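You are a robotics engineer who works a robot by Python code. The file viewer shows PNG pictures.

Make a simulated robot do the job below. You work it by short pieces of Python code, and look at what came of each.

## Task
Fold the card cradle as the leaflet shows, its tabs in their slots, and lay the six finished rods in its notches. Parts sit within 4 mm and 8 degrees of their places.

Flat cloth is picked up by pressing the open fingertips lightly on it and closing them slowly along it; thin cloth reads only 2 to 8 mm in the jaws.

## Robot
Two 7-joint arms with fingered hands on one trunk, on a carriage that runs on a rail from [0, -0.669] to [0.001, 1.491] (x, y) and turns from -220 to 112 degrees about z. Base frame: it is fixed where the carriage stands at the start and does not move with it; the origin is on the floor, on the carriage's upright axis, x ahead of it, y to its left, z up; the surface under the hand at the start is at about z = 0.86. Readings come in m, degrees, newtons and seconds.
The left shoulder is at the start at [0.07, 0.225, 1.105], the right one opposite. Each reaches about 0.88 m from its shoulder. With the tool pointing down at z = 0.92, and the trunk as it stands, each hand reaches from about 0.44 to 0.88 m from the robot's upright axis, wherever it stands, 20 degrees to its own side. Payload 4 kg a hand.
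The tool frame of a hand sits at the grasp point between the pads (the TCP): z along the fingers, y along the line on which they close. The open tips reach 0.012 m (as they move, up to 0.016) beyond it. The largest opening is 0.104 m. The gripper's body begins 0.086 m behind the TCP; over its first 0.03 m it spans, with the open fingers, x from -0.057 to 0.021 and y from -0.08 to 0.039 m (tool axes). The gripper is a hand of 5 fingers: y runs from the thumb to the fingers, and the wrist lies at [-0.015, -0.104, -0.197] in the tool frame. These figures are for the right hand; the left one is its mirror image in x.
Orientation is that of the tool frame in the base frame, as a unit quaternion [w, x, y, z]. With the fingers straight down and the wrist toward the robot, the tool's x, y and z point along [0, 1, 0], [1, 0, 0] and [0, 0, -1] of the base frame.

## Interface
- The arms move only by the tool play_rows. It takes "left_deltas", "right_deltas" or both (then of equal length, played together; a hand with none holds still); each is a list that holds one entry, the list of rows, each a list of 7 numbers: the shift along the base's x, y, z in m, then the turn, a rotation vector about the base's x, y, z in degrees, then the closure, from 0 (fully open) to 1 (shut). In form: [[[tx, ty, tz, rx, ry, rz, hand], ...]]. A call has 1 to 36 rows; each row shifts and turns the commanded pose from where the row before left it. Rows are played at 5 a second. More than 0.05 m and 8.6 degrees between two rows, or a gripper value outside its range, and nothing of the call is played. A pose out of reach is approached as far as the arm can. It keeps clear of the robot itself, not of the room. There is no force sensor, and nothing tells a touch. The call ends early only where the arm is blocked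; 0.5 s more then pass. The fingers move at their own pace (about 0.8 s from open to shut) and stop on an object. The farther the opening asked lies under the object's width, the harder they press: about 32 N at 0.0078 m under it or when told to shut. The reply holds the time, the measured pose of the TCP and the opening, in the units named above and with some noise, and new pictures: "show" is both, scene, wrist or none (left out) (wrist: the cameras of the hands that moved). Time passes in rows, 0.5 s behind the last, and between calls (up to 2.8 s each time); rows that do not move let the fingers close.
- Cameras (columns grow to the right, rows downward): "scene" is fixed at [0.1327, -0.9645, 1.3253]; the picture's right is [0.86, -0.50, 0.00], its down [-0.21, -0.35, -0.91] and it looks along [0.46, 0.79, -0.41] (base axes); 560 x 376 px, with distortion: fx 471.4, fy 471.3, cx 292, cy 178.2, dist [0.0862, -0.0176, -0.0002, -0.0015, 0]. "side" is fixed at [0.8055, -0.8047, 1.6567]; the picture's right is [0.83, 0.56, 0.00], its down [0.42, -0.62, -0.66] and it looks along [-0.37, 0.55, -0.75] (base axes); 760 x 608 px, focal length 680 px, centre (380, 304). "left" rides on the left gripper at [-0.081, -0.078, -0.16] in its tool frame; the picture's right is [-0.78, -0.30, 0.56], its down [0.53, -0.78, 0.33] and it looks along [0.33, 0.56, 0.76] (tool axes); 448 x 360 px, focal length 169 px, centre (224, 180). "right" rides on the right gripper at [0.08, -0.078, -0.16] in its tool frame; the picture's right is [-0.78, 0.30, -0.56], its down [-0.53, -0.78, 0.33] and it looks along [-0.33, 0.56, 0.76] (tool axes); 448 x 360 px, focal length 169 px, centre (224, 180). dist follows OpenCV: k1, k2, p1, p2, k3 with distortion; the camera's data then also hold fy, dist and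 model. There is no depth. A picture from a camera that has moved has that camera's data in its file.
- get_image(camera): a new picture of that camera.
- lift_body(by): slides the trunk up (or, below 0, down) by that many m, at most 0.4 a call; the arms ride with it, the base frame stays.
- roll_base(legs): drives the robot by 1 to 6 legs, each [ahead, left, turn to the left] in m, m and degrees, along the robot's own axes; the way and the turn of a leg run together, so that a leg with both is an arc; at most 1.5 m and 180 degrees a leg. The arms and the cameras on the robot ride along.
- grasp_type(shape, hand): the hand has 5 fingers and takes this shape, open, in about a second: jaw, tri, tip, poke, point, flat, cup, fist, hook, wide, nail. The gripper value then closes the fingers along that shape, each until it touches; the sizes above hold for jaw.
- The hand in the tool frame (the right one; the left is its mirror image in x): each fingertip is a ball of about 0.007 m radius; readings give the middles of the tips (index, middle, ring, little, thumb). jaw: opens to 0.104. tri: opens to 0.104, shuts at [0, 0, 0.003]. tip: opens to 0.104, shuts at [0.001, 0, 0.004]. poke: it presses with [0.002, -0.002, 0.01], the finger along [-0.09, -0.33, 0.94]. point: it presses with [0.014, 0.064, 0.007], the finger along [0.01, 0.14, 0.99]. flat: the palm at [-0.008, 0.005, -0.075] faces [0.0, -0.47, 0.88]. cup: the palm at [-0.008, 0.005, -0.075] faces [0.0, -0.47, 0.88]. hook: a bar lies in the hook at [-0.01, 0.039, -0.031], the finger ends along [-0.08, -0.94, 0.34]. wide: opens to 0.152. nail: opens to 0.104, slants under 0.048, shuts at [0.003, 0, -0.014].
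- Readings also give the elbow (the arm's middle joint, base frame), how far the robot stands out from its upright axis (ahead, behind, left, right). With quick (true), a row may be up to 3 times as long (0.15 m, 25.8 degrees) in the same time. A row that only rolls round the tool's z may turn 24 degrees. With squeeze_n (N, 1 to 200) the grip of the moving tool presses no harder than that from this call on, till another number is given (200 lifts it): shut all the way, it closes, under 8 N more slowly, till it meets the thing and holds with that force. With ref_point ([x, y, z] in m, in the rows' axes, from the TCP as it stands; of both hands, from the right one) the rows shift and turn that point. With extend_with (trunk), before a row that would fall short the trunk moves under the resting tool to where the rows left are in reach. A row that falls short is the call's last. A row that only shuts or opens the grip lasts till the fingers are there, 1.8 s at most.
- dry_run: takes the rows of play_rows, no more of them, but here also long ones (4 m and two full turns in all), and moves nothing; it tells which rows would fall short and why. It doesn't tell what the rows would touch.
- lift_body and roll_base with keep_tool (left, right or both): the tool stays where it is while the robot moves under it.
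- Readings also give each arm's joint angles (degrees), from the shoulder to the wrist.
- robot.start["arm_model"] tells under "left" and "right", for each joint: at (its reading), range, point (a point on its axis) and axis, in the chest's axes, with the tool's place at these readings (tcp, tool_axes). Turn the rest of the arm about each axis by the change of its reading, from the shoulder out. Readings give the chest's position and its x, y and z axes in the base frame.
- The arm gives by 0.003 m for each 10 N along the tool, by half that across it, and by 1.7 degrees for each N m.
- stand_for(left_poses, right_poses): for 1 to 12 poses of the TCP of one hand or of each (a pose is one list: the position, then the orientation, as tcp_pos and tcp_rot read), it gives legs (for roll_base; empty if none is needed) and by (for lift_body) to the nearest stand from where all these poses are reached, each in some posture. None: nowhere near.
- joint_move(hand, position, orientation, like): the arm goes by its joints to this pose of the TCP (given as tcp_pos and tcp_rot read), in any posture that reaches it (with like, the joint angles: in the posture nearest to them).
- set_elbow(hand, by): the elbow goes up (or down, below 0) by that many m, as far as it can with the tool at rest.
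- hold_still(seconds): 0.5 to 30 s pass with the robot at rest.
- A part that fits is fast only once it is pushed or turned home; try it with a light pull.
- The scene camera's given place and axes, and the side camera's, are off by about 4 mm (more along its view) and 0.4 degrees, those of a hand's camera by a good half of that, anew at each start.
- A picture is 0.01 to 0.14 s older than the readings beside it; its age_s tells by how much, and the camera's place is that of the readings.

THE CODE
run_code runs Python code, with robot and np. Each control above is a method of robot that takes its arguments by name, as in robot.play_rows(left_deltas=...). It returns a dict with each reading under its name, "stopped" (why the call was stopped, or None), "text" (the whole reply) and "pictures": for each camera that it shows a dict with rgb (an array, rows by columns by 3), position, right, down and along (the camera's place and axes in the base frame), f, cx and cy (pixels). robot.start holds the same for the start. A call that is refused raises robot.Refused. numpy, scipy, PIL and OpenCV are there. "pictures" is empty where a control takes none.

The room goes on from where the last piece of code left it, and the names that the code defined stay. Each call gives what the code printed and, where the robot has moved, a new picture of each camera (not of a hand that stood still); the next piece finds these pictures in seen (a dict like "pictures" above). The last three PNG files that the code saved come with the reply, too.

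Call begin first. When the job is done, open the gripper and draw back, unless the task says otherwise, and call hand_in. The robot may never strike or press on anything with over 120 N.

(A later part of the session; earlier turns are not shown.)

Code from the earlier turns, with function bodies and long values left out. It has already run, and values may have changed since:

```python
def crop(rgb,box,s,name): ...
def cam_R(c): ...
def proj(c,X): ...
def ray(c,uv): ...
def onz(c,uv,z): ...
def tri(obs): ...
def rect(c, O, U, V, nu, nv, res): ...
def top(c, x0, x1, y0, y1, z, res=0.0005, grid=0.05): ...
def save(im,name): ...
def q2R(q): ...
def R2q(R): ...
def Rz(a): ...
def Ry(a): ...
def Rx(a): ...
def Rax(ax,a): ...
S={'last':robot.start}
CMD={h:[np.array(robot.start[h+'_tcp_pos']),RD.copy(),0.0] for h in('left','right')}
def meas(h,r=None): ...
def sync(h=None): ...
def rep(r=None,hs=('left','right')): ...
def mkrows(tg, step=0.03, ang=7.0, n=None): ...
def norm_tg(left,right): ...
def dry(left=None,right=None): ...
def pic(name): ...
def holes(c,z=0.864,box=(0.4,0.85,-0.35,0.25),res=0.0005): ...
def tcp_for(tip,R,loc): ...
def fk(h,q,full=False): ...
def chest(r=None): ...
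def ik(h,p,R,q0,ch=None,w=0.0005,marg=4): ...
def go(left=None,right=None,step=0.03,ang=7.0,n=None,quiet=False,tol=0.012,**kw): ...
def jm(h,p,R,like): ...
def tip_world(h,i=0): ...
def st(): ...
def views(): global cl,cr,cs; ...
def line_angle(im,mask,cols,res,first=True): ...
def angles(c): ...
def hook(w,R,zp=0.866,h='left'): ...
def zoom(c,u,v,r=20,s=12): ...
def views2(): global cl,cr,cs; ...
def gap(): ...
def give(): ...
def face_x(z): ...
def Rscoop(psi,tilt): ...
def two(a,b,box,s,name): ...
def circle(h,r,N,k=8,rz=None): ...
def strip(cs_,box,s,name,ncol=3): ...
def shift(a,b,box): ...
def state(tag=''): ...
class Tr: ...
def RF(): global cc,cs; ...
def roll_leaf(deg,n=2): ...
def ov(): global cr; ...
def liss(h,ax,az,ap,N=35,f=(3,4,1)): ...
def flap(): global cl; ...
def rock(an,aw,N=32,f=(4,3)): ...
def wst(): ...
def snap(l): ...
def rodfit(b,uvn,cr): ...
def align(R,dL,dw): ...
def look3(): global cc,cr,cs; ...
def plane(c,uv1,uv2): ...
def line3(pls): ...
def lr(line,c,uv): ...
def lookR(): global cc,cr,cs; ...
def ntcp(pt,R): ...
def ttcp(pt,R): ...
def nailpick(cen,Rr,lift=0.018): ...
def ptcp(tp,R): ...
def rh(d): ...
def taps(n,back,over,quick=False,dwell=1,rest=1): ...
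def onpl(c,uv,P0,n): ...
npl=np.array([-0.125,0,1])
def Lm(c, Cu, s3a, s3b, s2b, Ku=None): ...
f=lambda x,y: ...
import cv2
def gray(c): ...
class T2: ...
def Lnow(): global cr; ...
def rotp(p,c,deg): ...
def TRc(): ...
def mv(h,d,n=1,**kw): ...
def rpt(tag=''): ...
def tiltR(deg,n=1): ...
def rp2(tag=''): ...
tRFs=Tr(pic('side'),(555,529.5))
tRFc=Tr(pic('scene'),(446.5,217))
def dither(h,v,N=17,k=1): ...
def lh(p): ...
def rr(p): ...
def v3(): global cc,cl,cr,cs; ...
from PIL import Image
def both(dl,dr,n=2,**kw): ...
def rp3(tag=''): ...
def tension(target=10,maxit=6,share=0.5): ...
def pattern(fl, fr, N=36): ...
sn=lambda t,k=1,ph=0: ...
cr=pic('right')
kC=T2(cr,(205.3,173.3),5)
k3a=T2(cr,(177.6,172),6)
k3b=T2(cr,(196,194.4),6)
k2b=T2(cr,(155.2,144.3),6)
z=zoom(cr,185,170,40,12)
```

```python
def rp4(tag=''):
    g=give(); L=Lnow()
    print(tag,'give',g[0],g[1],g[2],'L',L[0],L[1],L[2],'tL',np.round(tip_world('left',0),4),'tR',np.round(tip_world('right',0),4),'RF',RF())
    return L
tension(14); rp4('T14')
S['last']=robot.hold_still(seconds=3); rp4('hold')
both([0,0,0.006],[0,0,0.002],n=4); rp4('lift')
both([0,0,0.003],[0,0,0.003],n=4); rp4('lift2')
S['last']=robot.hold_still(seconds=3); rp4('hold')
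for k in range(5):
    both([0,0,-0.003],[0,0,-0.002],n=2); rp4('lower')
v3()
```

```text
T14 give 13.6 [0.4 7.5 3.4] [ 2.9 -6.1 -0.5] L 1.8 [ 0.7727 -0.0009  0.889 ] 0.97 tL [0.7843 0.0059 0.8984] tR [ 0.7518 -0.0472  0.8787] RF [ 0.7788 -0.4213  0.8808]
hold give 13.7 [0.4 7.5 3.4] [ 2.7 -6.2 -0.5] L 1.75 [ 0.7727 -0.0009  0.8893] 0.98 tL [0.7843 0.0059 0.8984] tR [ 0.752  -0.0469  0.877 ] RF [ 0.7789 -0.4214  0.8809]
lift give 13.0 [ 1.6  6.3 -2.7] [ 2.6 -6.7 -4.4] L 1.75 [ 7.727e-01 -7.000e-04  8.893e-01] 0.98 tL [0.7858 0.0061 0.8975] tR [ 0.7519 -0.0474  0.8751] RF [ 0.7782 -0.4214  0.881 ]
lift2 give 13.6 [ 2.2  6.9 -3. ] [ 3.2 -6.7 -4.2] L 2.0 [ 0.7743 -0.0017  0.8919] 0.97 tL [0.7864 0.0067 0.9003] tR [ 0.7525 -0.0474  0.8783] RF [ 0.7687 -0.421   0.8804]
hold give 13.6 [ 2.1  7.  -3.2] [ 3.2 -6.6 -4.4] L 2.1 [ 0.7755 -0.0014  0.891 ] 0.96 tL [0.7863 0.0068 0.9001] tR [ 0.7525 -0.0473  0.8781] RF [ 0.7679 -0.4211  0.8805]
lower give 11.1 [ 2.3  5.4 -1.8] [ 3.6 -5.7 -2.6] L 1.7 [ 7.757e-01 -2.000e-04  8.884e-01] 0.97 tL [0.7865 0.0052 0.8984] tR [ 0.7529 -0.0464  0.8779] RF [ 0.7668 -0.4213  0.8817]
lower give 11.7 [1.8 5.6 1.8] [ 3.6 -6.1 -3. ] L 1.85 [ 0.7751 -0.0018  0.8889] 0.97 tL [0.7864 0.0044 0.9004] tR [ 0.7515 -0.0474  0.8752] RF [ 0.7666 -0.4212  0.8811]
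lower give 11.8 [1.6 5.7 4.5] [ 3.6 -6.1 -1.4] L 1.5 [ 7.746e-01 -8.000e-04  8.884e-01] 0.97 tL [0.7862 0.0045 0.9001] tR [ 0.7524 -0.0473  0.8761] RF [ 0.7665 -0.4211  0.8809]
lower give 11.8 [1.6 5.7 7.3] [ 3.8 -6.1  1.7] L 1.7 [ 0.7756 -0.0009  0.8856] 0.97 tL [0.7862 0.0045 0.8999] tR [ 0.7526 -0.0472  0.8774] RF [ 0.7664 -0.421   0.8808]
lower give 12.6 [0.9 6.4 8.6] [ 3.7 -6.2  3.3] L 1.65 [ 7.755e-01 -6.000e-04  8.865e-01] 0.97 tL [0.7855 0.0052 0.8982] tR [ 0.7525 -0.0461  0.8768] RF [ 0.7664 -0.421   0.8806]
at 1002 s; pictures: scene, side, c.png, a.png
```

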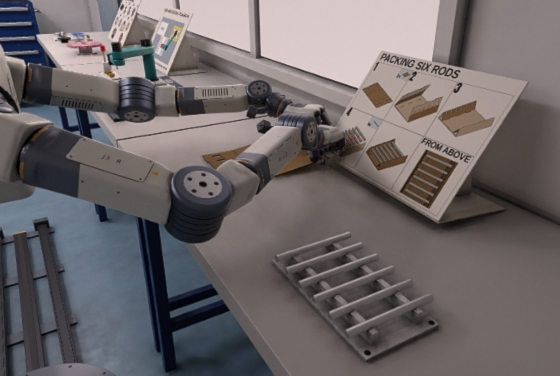

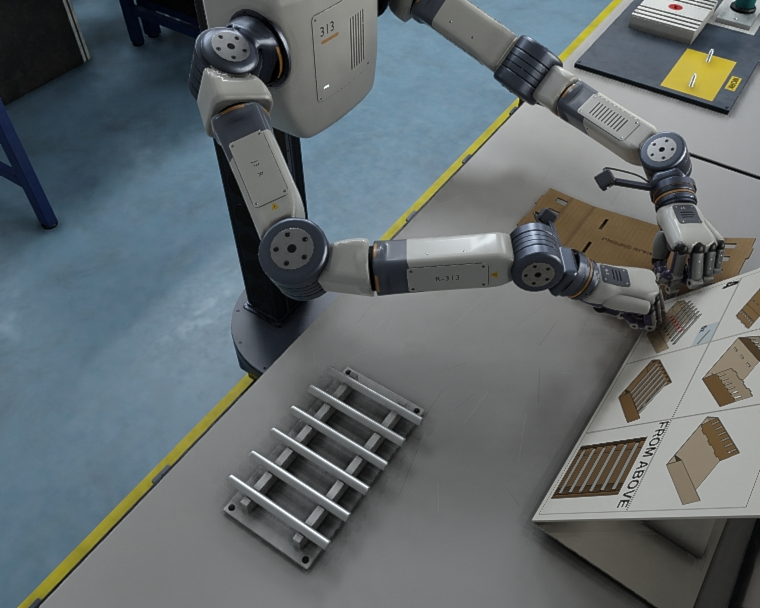

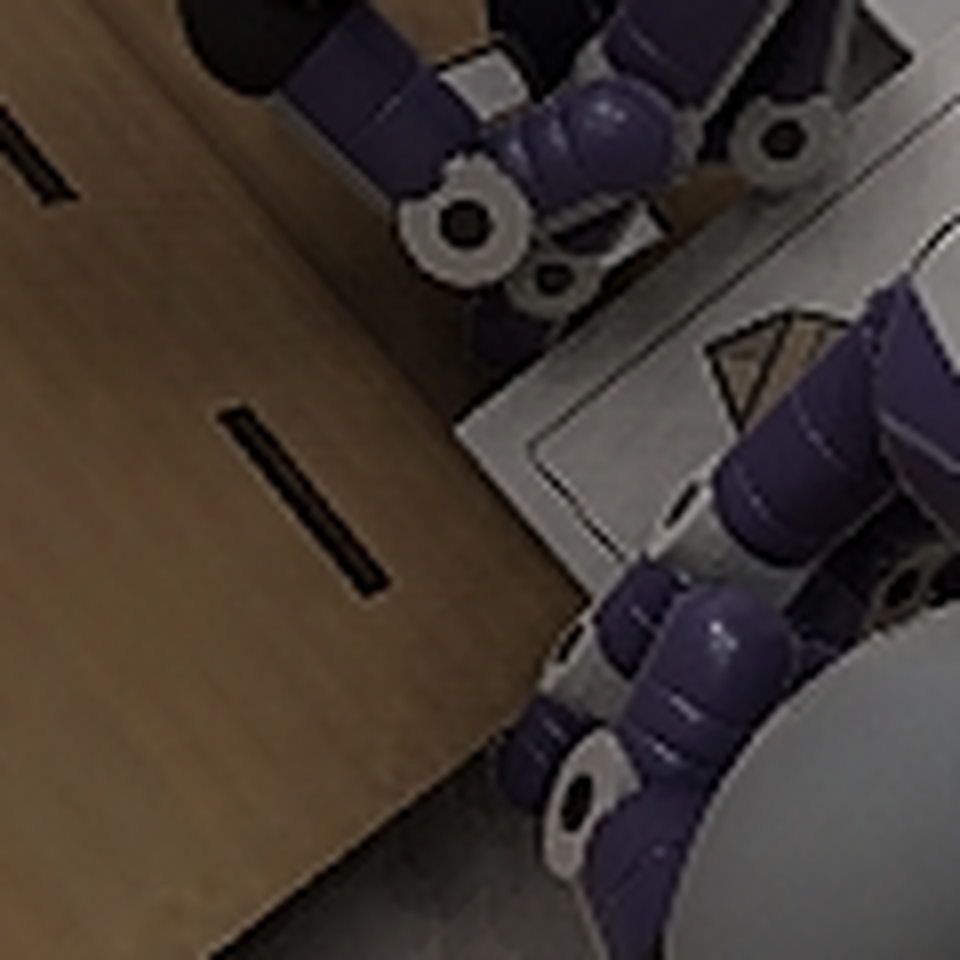

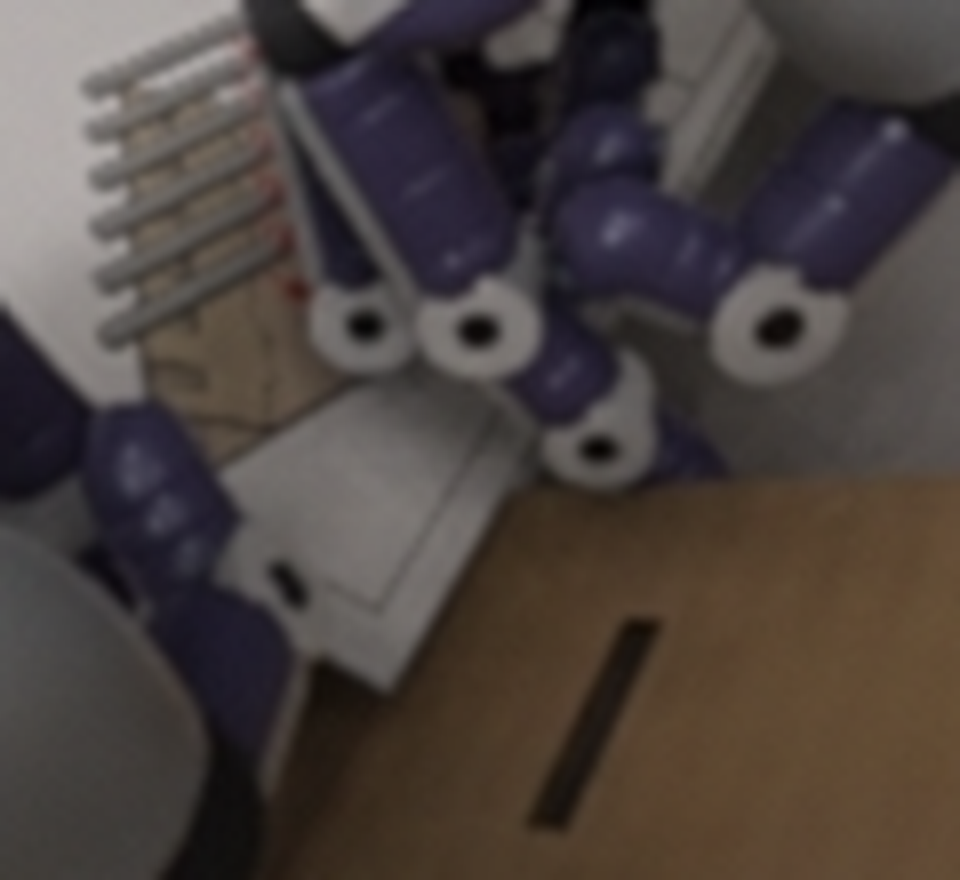

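```python
def LX():
    global cr
    cr=pic('right'); c=cr
    Cu,s3a,s3b,s2b=kC(cr,6),k3a(cr),k3b(cr),k2b(cr)
    P0=np.array([0.768,0,0.884])
    for k in range(3):
        a=onpl(c,s2b,P0,npl); b=onpl(c,s3b,P0,npl); o=np.array(c['position'])
        sc=0.071/np.linalg.norm(a-b); P0=o+(P0-o)*sc
    a=onpl(c,s2b,P0,npl); b=onpl(c,s3b,P0,npl); a3=onpl(c,s3a,P0,npl)
    d=(a-b)/np.linalg.norm(a-b); Cp=onpl(c,Cu,P0,npl); n=npl/np.linalg.norm(npl); e=np.cross(d,n)
    m=(a3+b)/2
    return round(float((Cp-m)@d*1000),2),round(float((Cp-m)@e*1000),2),round(min(kC.v,k3a.v,k3b.v,k2b.v),2)
cs=pic('side')
save(zoom(cs,735,245,25,14),'b.png')
def rp5(tag=''):
    g=give(); L=LX(); rf=RF()
    print(tag,'give',g[0],g[1],g[2],'LX',L,'tL',np.round(tip_world('left',0),4),'RF',rf,'flap',np.round(tFl(cs),2))
tFl=T2(cs,(752,240),7)
rp5('all')
both([0,0,0.006],[0,0,-0.002],n=2); rp5('less press')
both([0,0.004,0],[0,-0.004,0],n=2); rp5('less tension')
both([0,0.003,0],[0,-0.003,0],n=2); rp5('no tension')
both([0,0.003,0],[0,-0.003,0],n=2); rp5('wall only')
both([0,0,-0.004],[0,0,0],n=2); rp5('wall only, harder')
both([0,0,0.004],[0,0,0],n=2); rp5('wall only, lighter')
for k in range(3):
    both([0,0,0.002],[0,0,0],n=1); rp5('up')
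S['last']=robot.hold_still(seconds=1); rp5('free')
S['last']=robot.hold_still(seconds=2); rp5('free')
```

```text
all give 12.6 [0.9 6.4 8.6] [ 3.7 -6.2  3.3] LX (1.62, 34.31, 0.97) tL [0.7855 0.0052 0.8982] RF [ 0.7664 -0.421   0.8807] flap [752. 240.]
less press give 13.5 [1.  6.4 2.9] [ 3.  -7.1  2.1] LX (1.6, 34.24, 0.97) tL [0.7856 0.0052 0.8985] RF [ 0.7664 -0.421   0.8808] flap [752. 240.]
less tension give 7.6 [0.6 2.8 2.8] [ 2.5 -4.8  0.8] LX (1.68, 34.21, 0.97) tL [0.7869 0.0064 0.8983] RF [ 0.7664 -0.421   0.8809] flap [752. 240.]
no tension give 0.8 [0.8 0.2 1.8] [ 2.6 -0.6  1.2] LX (1.81, 34.88, 0.96) tL [0.7879 0.005  0.8964] RF [ 0.7665 -0.421   0.8809] flap [752. 240.]
wall only give -0.3 [-0.8 -1.   1.6] [ 2.7 -0.7 -2.3] LX (1.74, 33.93, 0.96) tL [0.7863 0.0068 0.8962] RF [ 0.7665 -0.421   0.881 ] flap [752.25 240.  ]
wall only, harder give -2.2 [-1.1 -3.3  4.5] [ 2.2 -1.1 -1.7] LX (1.79, 34.43, 0.96) tL [0.7862 0.0044 0.8967] RF [ 0.7665 -0.421   0.8809] flap [752.25 240.  ]
wall only, lighter give -2.0 [-1.  -3.2  0.7] [ 2.7 -1.2 -1.4] LX (2.03, 34.47, 0.97) tL [0.7863 0.0045 0.8969] RF [ 0.7666 -0.421   0.881 ] flap [752.25 240.25]
up give 1.2 [ 0.6 -0.1  0.5] [ 2.6 -1.3 -1.4] LX (1.59, 34.14, 0.96) tL [0.7879 0.0076 0.8987] RF [ 0.7664 -0.4207  0.8816] flap [753.25 240.25]
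up give 2.7 [-0.1  1.5  0.9] [ 3.3 -1.2 -2.3] LX (1.24, 32.86, 0.96) tL [0.7848 0.0098 0.9001] RF [ 0.7659 -0.4206  0.8775] flap [752.   244.25]
up give 2.0 [0.3 0.8 0.1] [ 3.3 -1.2 -2.4] LX (0.79, 32.39, 0.96) tL [0.7823 0.014  0.8998] RF [ 0.7659 -0.4201  0.8754] flap [751.75 246.25]
free give 2.0 [0.3 0.8 0.1] [ 3.3 -1.2 -2.4] LX (1.02, 32.7, 0.96) tL [0.7814 0.0131 0.9001] RF [ 0.7659 -0.4201  0.8753] flap [751.75 246.25]
free give 1.9 [0.3 0.7 0.1] [ 3.3 -1.2 -2.5] LX (0.94, 32.51, 0.96) tL [0.7831 0.0144 0.9   ] RF [ 0.7659 -0.4201  0.8753] flap [751.75 246.25]
at 1013 s; pictures: scene, right, left, side, b.png
```

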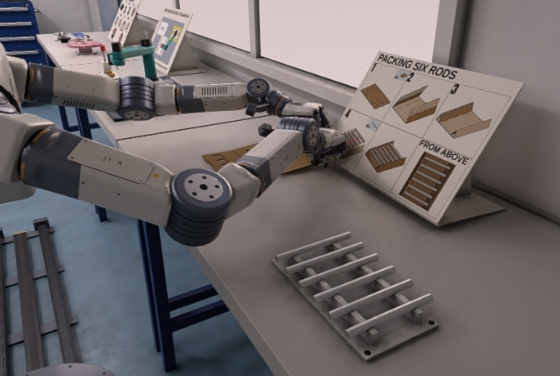

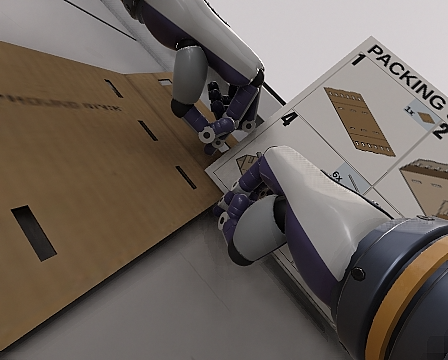

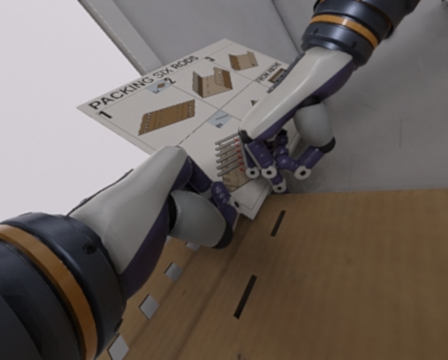

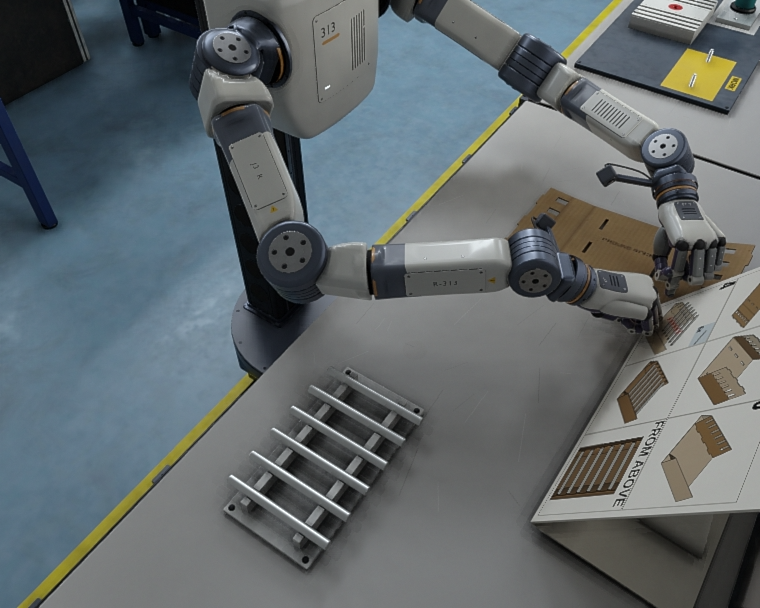

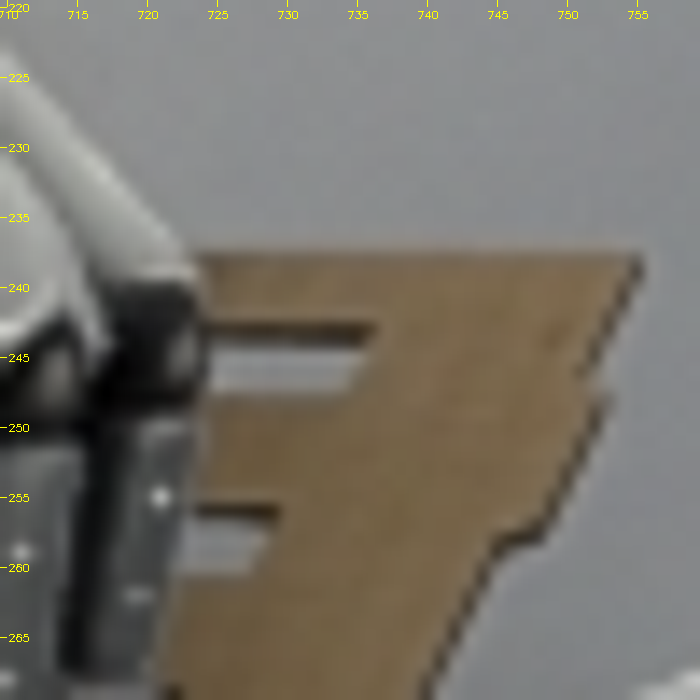

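```python
t=tip_world('left',0); print(t, tip_world('right',0), S['last']['left_fingertips'][0], S['last']['right_fingertips'][0])
both([0.7905-t[0],0.0,0.906-t[2]],[0,0,0.0],n=3); rp5('placed')
for k in range(8):
    both([0,-0.002,0],[0,0.0015,0],n=2); rp5()
    if give()[0]>9.5: break
v3()
```

```text
[0.78306375 0.01436169 0.899983  ] [ 0.76048016 -0.04936675  0.86758686] [-0.0031, -0.0119, -0.0018] [0.0021, -0.0007, 0.003]
placed give 1.0 [-0.2 -0.1  0.6] [ 3.3 -1.1 -2.4] LX (1.01, 32.71, 0.96) tL [0.79   0.0136 0.9065] RF [ 0.7659 -0.4201  0.8753] flap [751.75 246.25]
 give 1.4 [-0.4  0.8 -2.1] [ 2.9 -0.6 -2.1] LX (1.14, 33.04, 0.96) tL [0.7898 0.0125 0.9038] RF [ 0.7659 -0.4201  0.8753] flap [751.75 246.25]
 give 2.8 [ 1.6  0.6 -0.6] [ 2.1 -2.2 -2. ] LX (1.9, 34.92, 0.96) tL [0.7913 0.0092 0.9065] RF [ 0.7661 -0.4182  0.8828] flap [754.25 239.5 ]
 give 7.2 [ 1.3  3.1 -1.5] [ 2.4 -4.1 -2.1] LX (1.89, 34.43, 0.96) tL [0.794  0.0068 0.9048] RF [ 0.7639 -0.4193  0.8829] flap [755.  240.5]
 give 13.1 [ 3.8  6.6 -1.8] [ 3.  -6.5 -1.4] LX (4.46, 27.54, 0.35) tL [ 0.8081 -0.0048  0.9108] RF [ 0.7438 -0.4589  0.9376] flap [765.   234.75]
at 1018 s; pictures: scene, left, side, c.png, a.png
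```

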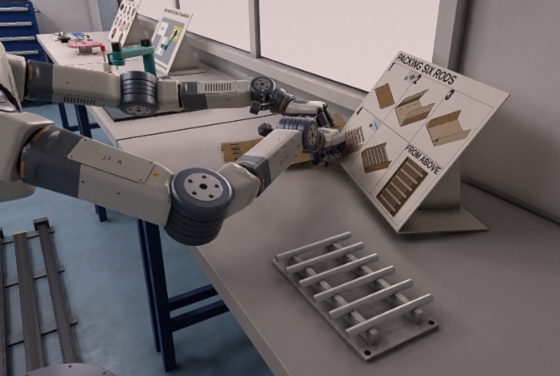

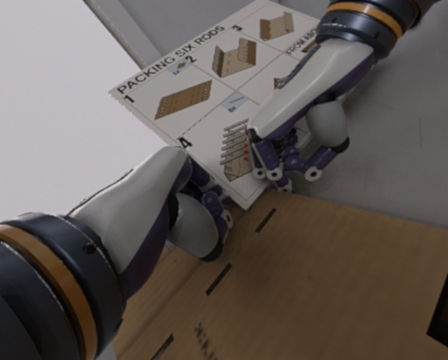

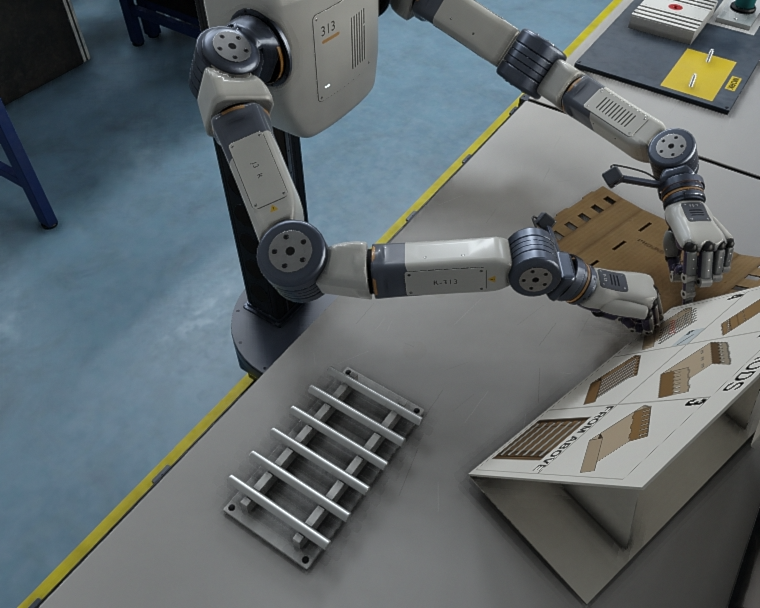

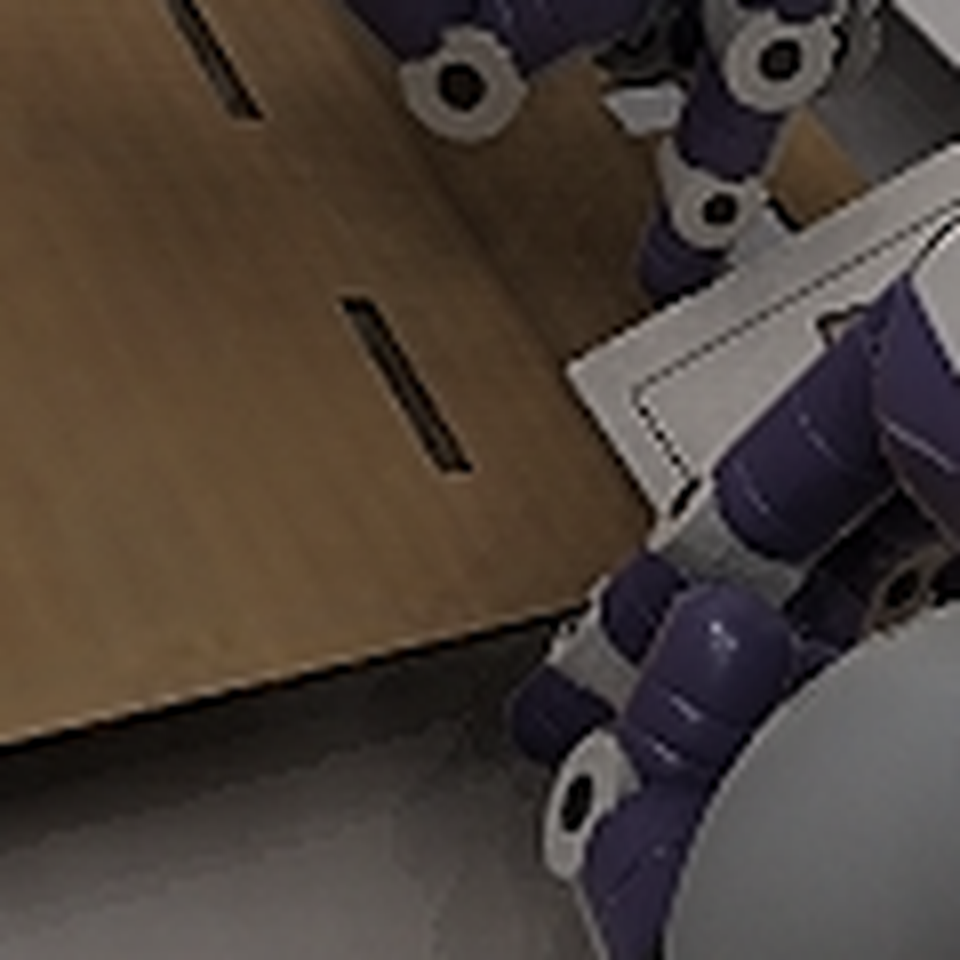

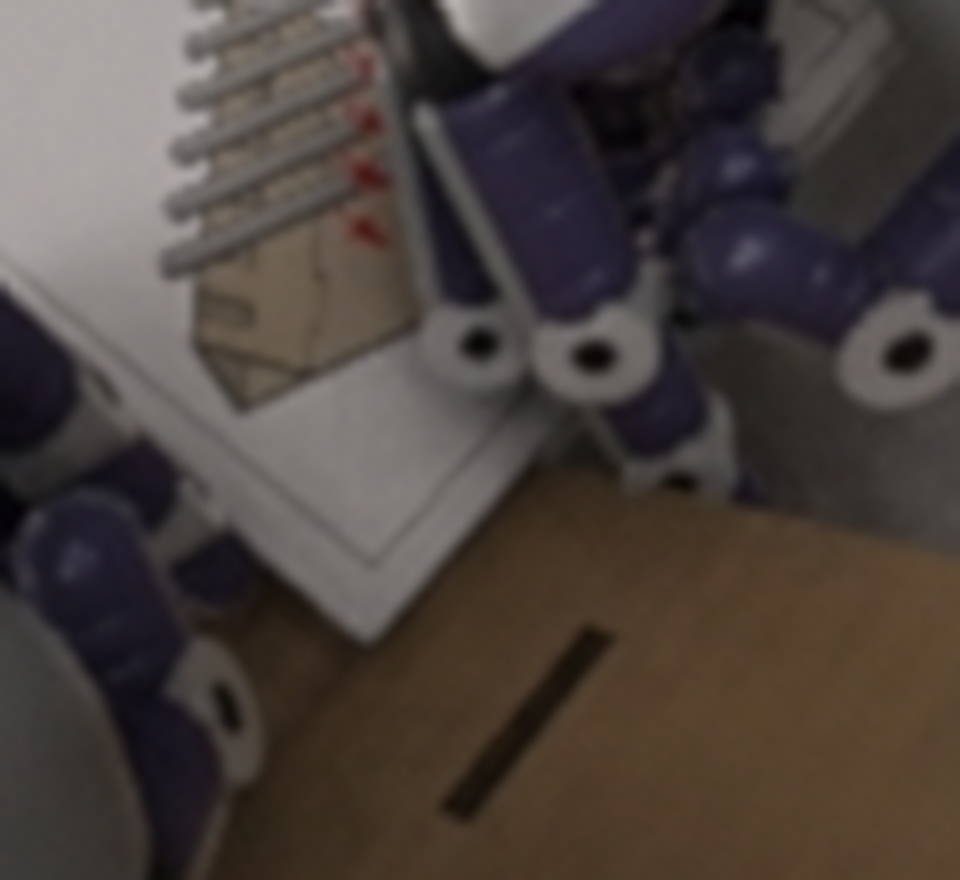

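```python
print(S['last']['text'])
cr=pic('right');cl=pic('left');cs=pic('side');cc=pic('scene')
save(np.hstack([zoom(cr,205,160,40,8),zoom(cl,262,205,40,8)]),'a.png')
save(np.hstack([zoom(cs,475,475,25,12),zoom(cc,400,232,25,12)]),'b.png')
Image.fromarray(cr['rgb']).resize((1344,1080),Image.LANCZOS).save('c.png')
```

```text
time_s: 1017.8
left_tcp_pos: [0.8027, 0.0052, 0.9094]
left_tcp_rot: [0.285, 0.909, 0.291, 0.092]
left_gripper_width: 0.0
left_shape: poke
left_fingertips: [[-0.0014, 0.0101, 0.0053], [0.0086, -0.0034, -0.0471], [0.0252, -0.0075, -0.0552], [0.0375, -0.0089, -0.062], [-0.0077, -0.002, -0.0408]]
left_joint angles: [73.9, -1.5, -55.7, 27.2, 109.1, -35.5, -62.0]
left_elbow: [0.398, 0.2904, 1.0226]
right_tcp_pos: [0.7607, -0.0508, 0.8717]
right_tcp_rot: [0.108, 0.491, 0.844, 0.186]
right_gripper_width: 0.0
right_shape: poke
right_fingertips: [[0.0022, -0.0001, 0.0039], [-0.009, -0.005, -0.0471], [-0.0248, -0.0082, -0.0561], [-0.0379, -0.009, -0.0606], [0.0062, -0.0028, -0.041]]
right_joint angles: [62.8, 33.4, -59.7, 73.3, 59.8, -34.6, 5.0]
right_elbow: [0.3369, -0.3078, 0.9828]
left joints allow a turn about the tool's z of: [0.0, 0.0]
right joints allow a turn about the tool's z of: [140.0, -70.0]
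trunk travel left (down, up): [-0.6, 0.34]
robot x, y, heading: [0.0009, 0.0912, -0.0]
stands out: [0.844, 0.228, 1.621, 0.979]
chest position: [-0.0002, 0.0889, 1.1064]
chest axes: [[1.0, 0.0, 0.0], [0.0, 1.0, -0.0001], [0.0, 0.0001, 1.0]]
at 1018 s; pictures: a.png, b.png, c.png
```

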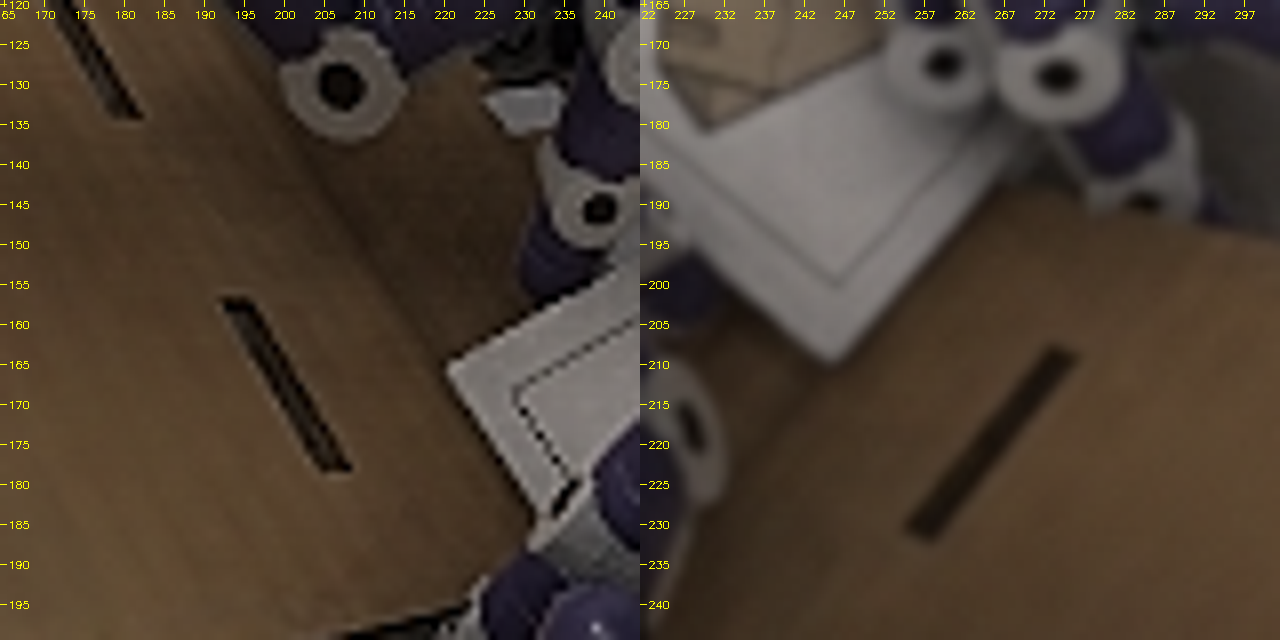

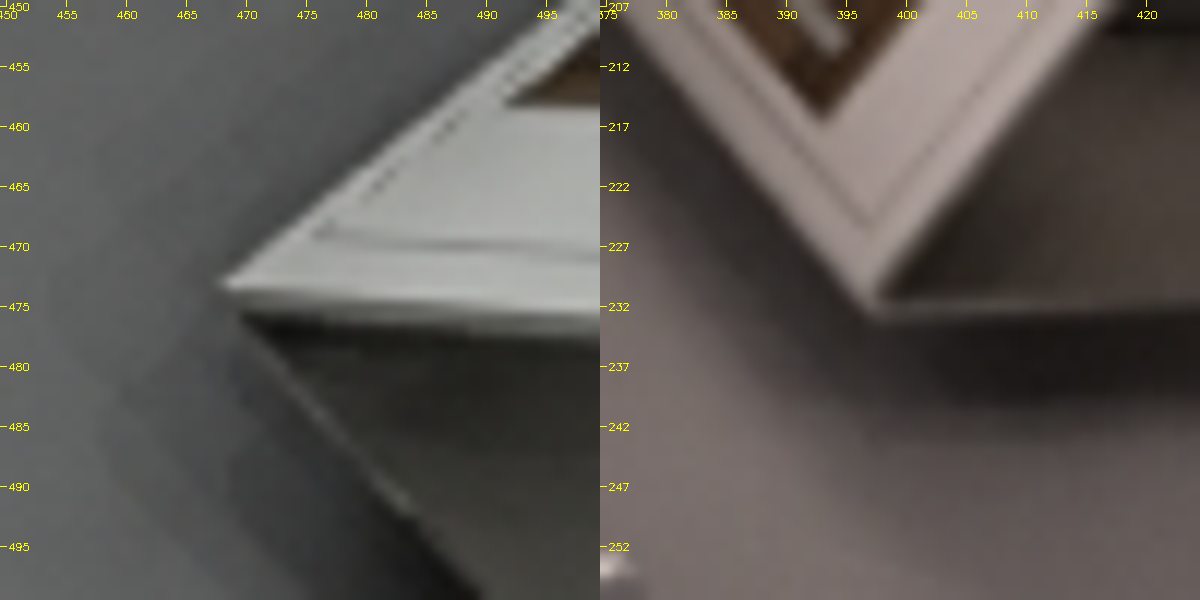

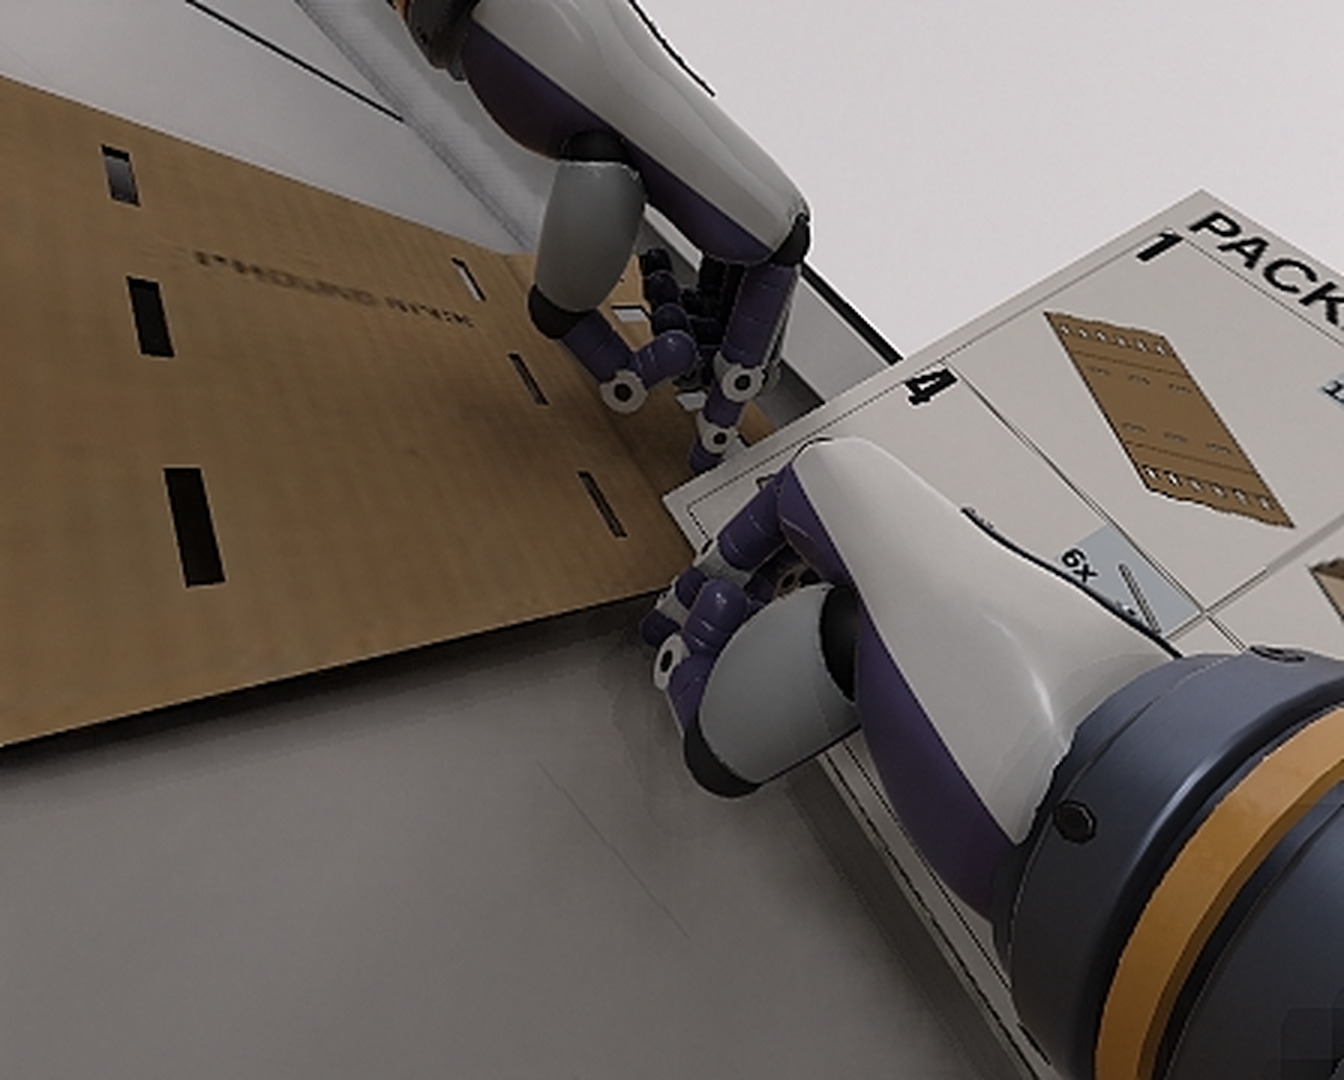

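```python
C_,e=tri([(cr,(220,165.5)),(cl,(245.5,210.7))]); print('C',C_,e)
sa,e=tri([(cr,(194,156.7)),(cl,(256.5,231.5))]); print('sa',sa,e)
sb,e=tri([(cr,(206.3,178.3)),(cl,(274.3,208.3))]); print('sb',sb,e)
d=(sa-sb)/np.linalg.norm(sa-sb); print(d,np.linalg.norm(sa-sb),(C_-(sa+sb)/2)@d)
rf,e=tri([(cs,(468,473)),(cc,(396.3,231.5))]); print('RF',rf,e)
d2=(C_-rf)/np.linalg.norm(C_-rf); print(d2,np.linalg.norm(C_-rf),(C_-(sa+sb)/2)@d2)
print(tip_world('left',0),tip_world('right',0))
```

```text
C [ 0.7903991  -0.00676555  0.89456811] [array([ 0.3, -0.2]), array([0.3, 0.3])]
sa [0.76343945 0.01644908 0.8904079 ] [array([ 0.5, -0.2]), array([0.5, 0.5])]
sb [ 0.75636607 -0.01302985  0.88869209] [array([ 0.9, -0.5]), array([0.9, 0.8])]
[0.2329513  0.97084527 0.05650793] 0.030364189230703914 -0.0008403442754485729
RF [ 0.67301522 -0.4113836   0.88277265] [array([-0.1,  1.2]), array([-0.7, -0.5])]
[0.27851308 0.96002459 0.02798672] 0.42146633697940367 0.00049770754157466
[ 0.80813556 -0.00482512  0.9108183 ] [ 0.76095734 -0.04812135  0.86811969]
at 1018 s; pictures: none, as the robot has not moved
```

```python
def retrack(C,a,b,c2,rs,rc):
    global kC,k3a,k3b,k2b,tRFs,tRFc
    kC=T2(cr,C,5); k3a=T2(cr,a,6); k3b=T2(cr,b,6); k2b=T2(cr,c2,6)
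    tRFs=T2(cs,rs,8); tRFc=T2(cc,rc,8)
retrack((220,165.5),(194,156.7),(206.3,178.3),(180.5,134.2),(468,473),(396.3,231.5))
npl=np.cross(np.array([0.96*np.cos(0.12),-0.28*np.cos(0.12),np.sin(0.12)]),d2); print(npl)
def rp6(tag=''):
    g=give(); L=LX(); rf=RF()
    print(tag,'give',g[0],g[1],g[2],'LX',L,'tL',np.round(tip_world('left',0),4),'tR',np.round(tip_world('right',0),4),'RF',rf)
rp6('now')
for k in range(7):
    both([0,0,-0.003],[0,0,0],n=2); rp6('down')
    if give()[1][2]>9: break
v3()
```

```text
[-0.12270659  0.00666738  0.99241873]
now give 13.1 [ 3.8  6.6 -1.8] [ 3.  -6.5 -1.4] LX (1.67, 35.88, 1.0) tL [ 0.8081 -0.0048  0.9108] tR [ 0.761  -0.0481  0.8681] RF [ 0.673  -0.4114  0.8828]
down give 9.3 [3.6 3.5 1. ] [ 1.9 -5.8 -3.1] LX (0.98, 36.25, 0.91) tL [ 0.8041 -0.0033  0.9077] tR [ 0.7568 -0.0478  0.8674] RF [ 0.6725 -0.4103  0.885 ]
down give 1.1 [-0.3 -0.3 -0.8] [ 2.5 -1.4 -1.8] LX (0.32, 35.75, 0.9) tL [ 0.798  -0.004   0.9016] tR [ 0.7611 -0.0421  0.8688] RF [ 0.673  -0.4036  0.8856]
down give 1.6 [-1.5  0.4  0. ] [ 2.  -1.2 -1.3] LX (-8.86, 36.16, 0.78) tL [ 0.7961 -0.003   0.899 ] tR [ 0.7594 -0.0433  0.869 ] RF [ 0.6737 -0.4034  0.885 ]
down give 1.8 [-1.6  0.5  0.6] [ 1.9 -1.3 -2.4] LX (-11.28, 36.13, 0.83) tL [ 0.7977 -0.0044  0.8983] tR [ 0.7594 -0.0421  0.8682] RF [ 0.6746 -0.4038  0.8848]
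down give 0.7 [-0.1 -0.4  0.6] [ 2.1 -1.1 -2.3] LX (-14.75, 36.47, 0.81) tL [ 0.7982 -0.0037  0.8947] tR [ 0.7596 -0.0419  0.8683] RF [ 0.6754 -0.4032  0.8847]
down give 1.0 [ 0.5  0.2 -0.2] [ 2.2 -0.8 -2. ] LX (-6.36, 30.85, 0.41) tL [ 0.7988 -0.0031  0.8909] tR [ 0.7597 -0.0416  0.8686] RF [ 0.6762 -0.4022  0.885 ]
down give 0.5 [-0.2 -0.3  0.7] [ 1.7 -0.8 -1.9] LX (-5.35, 31.15, 0.41) tL [ 0.7984 -0.0051  0.8888] tR [ 0.7592 -0.0416  0.8687] RF [ 0.6762 -0.4021  0.8845]
at 1024 s; pictures: scene, right, left, side, c.png, a.png
```

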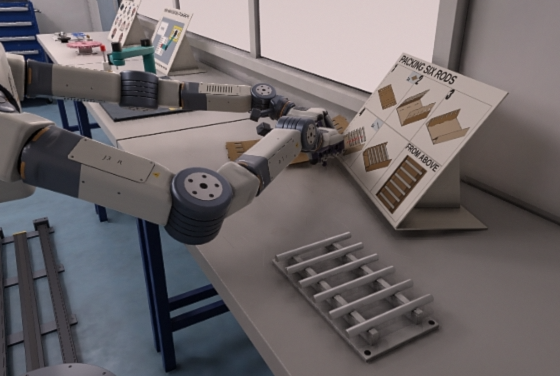

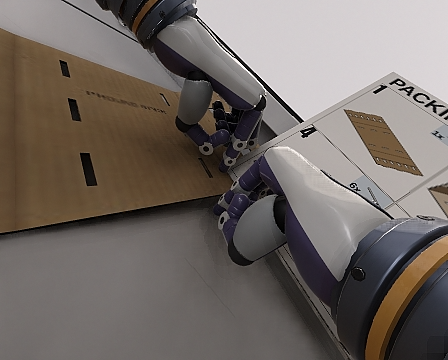

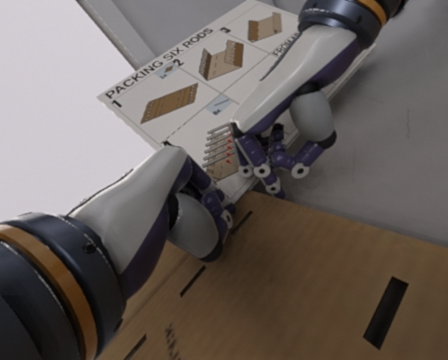

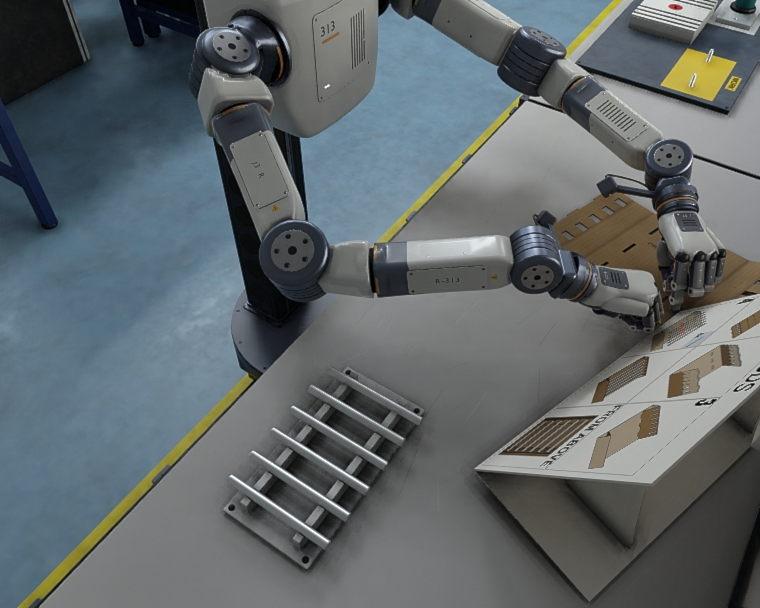

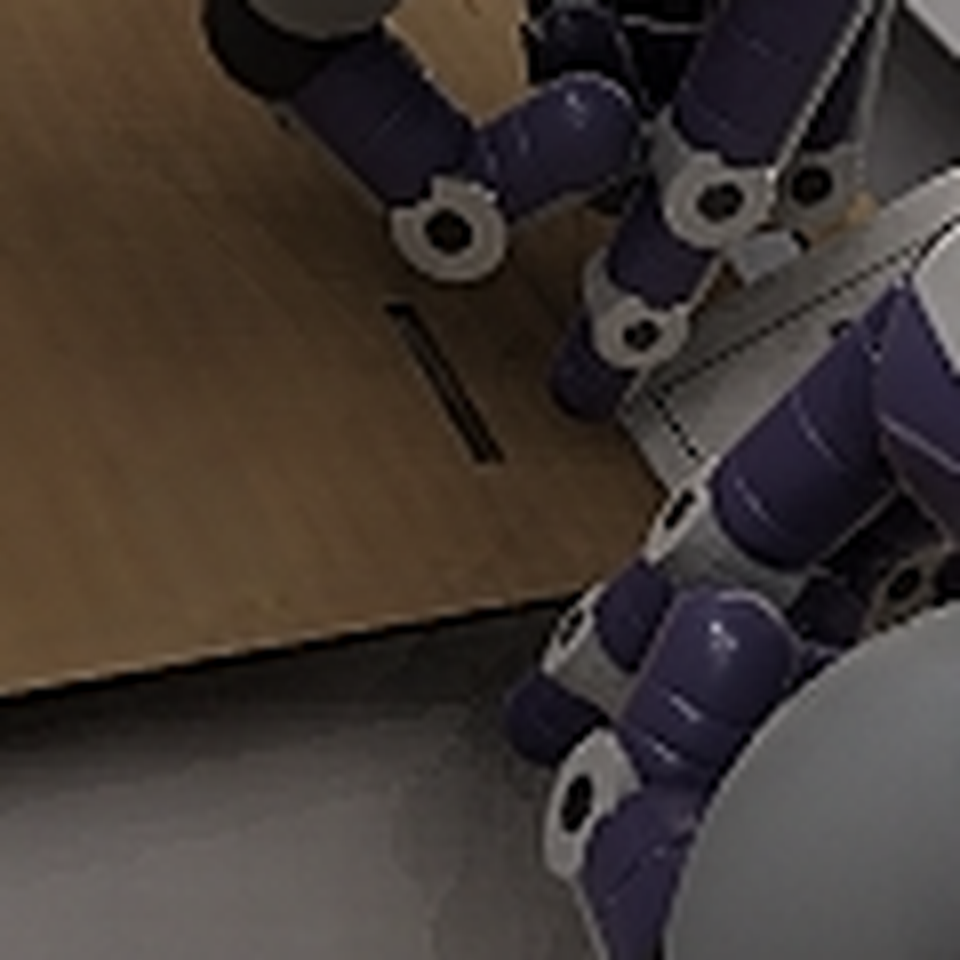

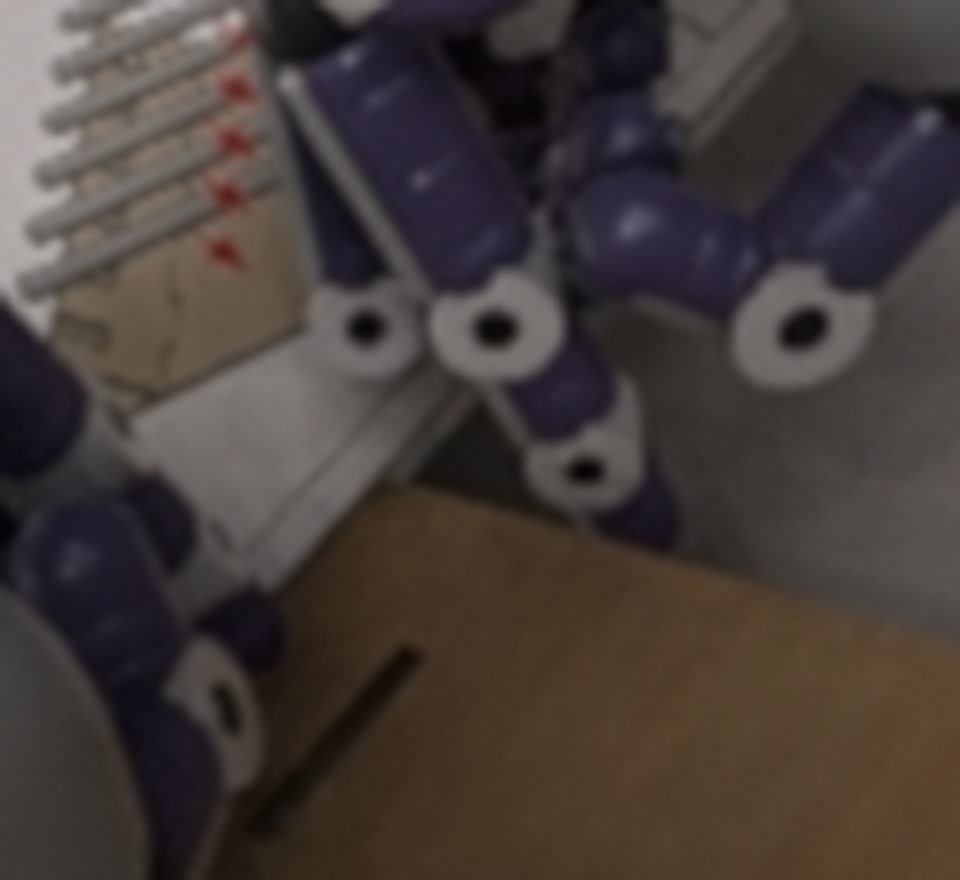

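```python
cr=pic('right');cl=pic('left');cs=pic('side');cc=pic('scene')
a1=np.hstack([zoom(cr,215,170,30,10),zoom(cl,240,210,30,10)])
S['last']=robot.hold_still(seconds=1.0); print(give(), tip_world('left',0), RF())
cr=pic('right');cl=pic('left')
a2=np.hstack([zoom(cr,215,170,30,10),zoom(cl,240,210,30,10)])
save(np.vstack([a1,a2]),'a.png')
crop(cs['rgb'],(600,170,760,350),6,'b.png')
crop(cc['rgb'],(210,110,370,190),8,'c.png')
```

```text
(np.float64(0.2), array([-0.1, -0.5,  0.6]), array([ 1.8, -0.7, -1.9])) [ 0.79839477 -0.00499855  0.88839485] [ 0.6761 -0.4025  0.8846]
at 1025 s; pictures: scene, side, a.png, b.png, c.png
```

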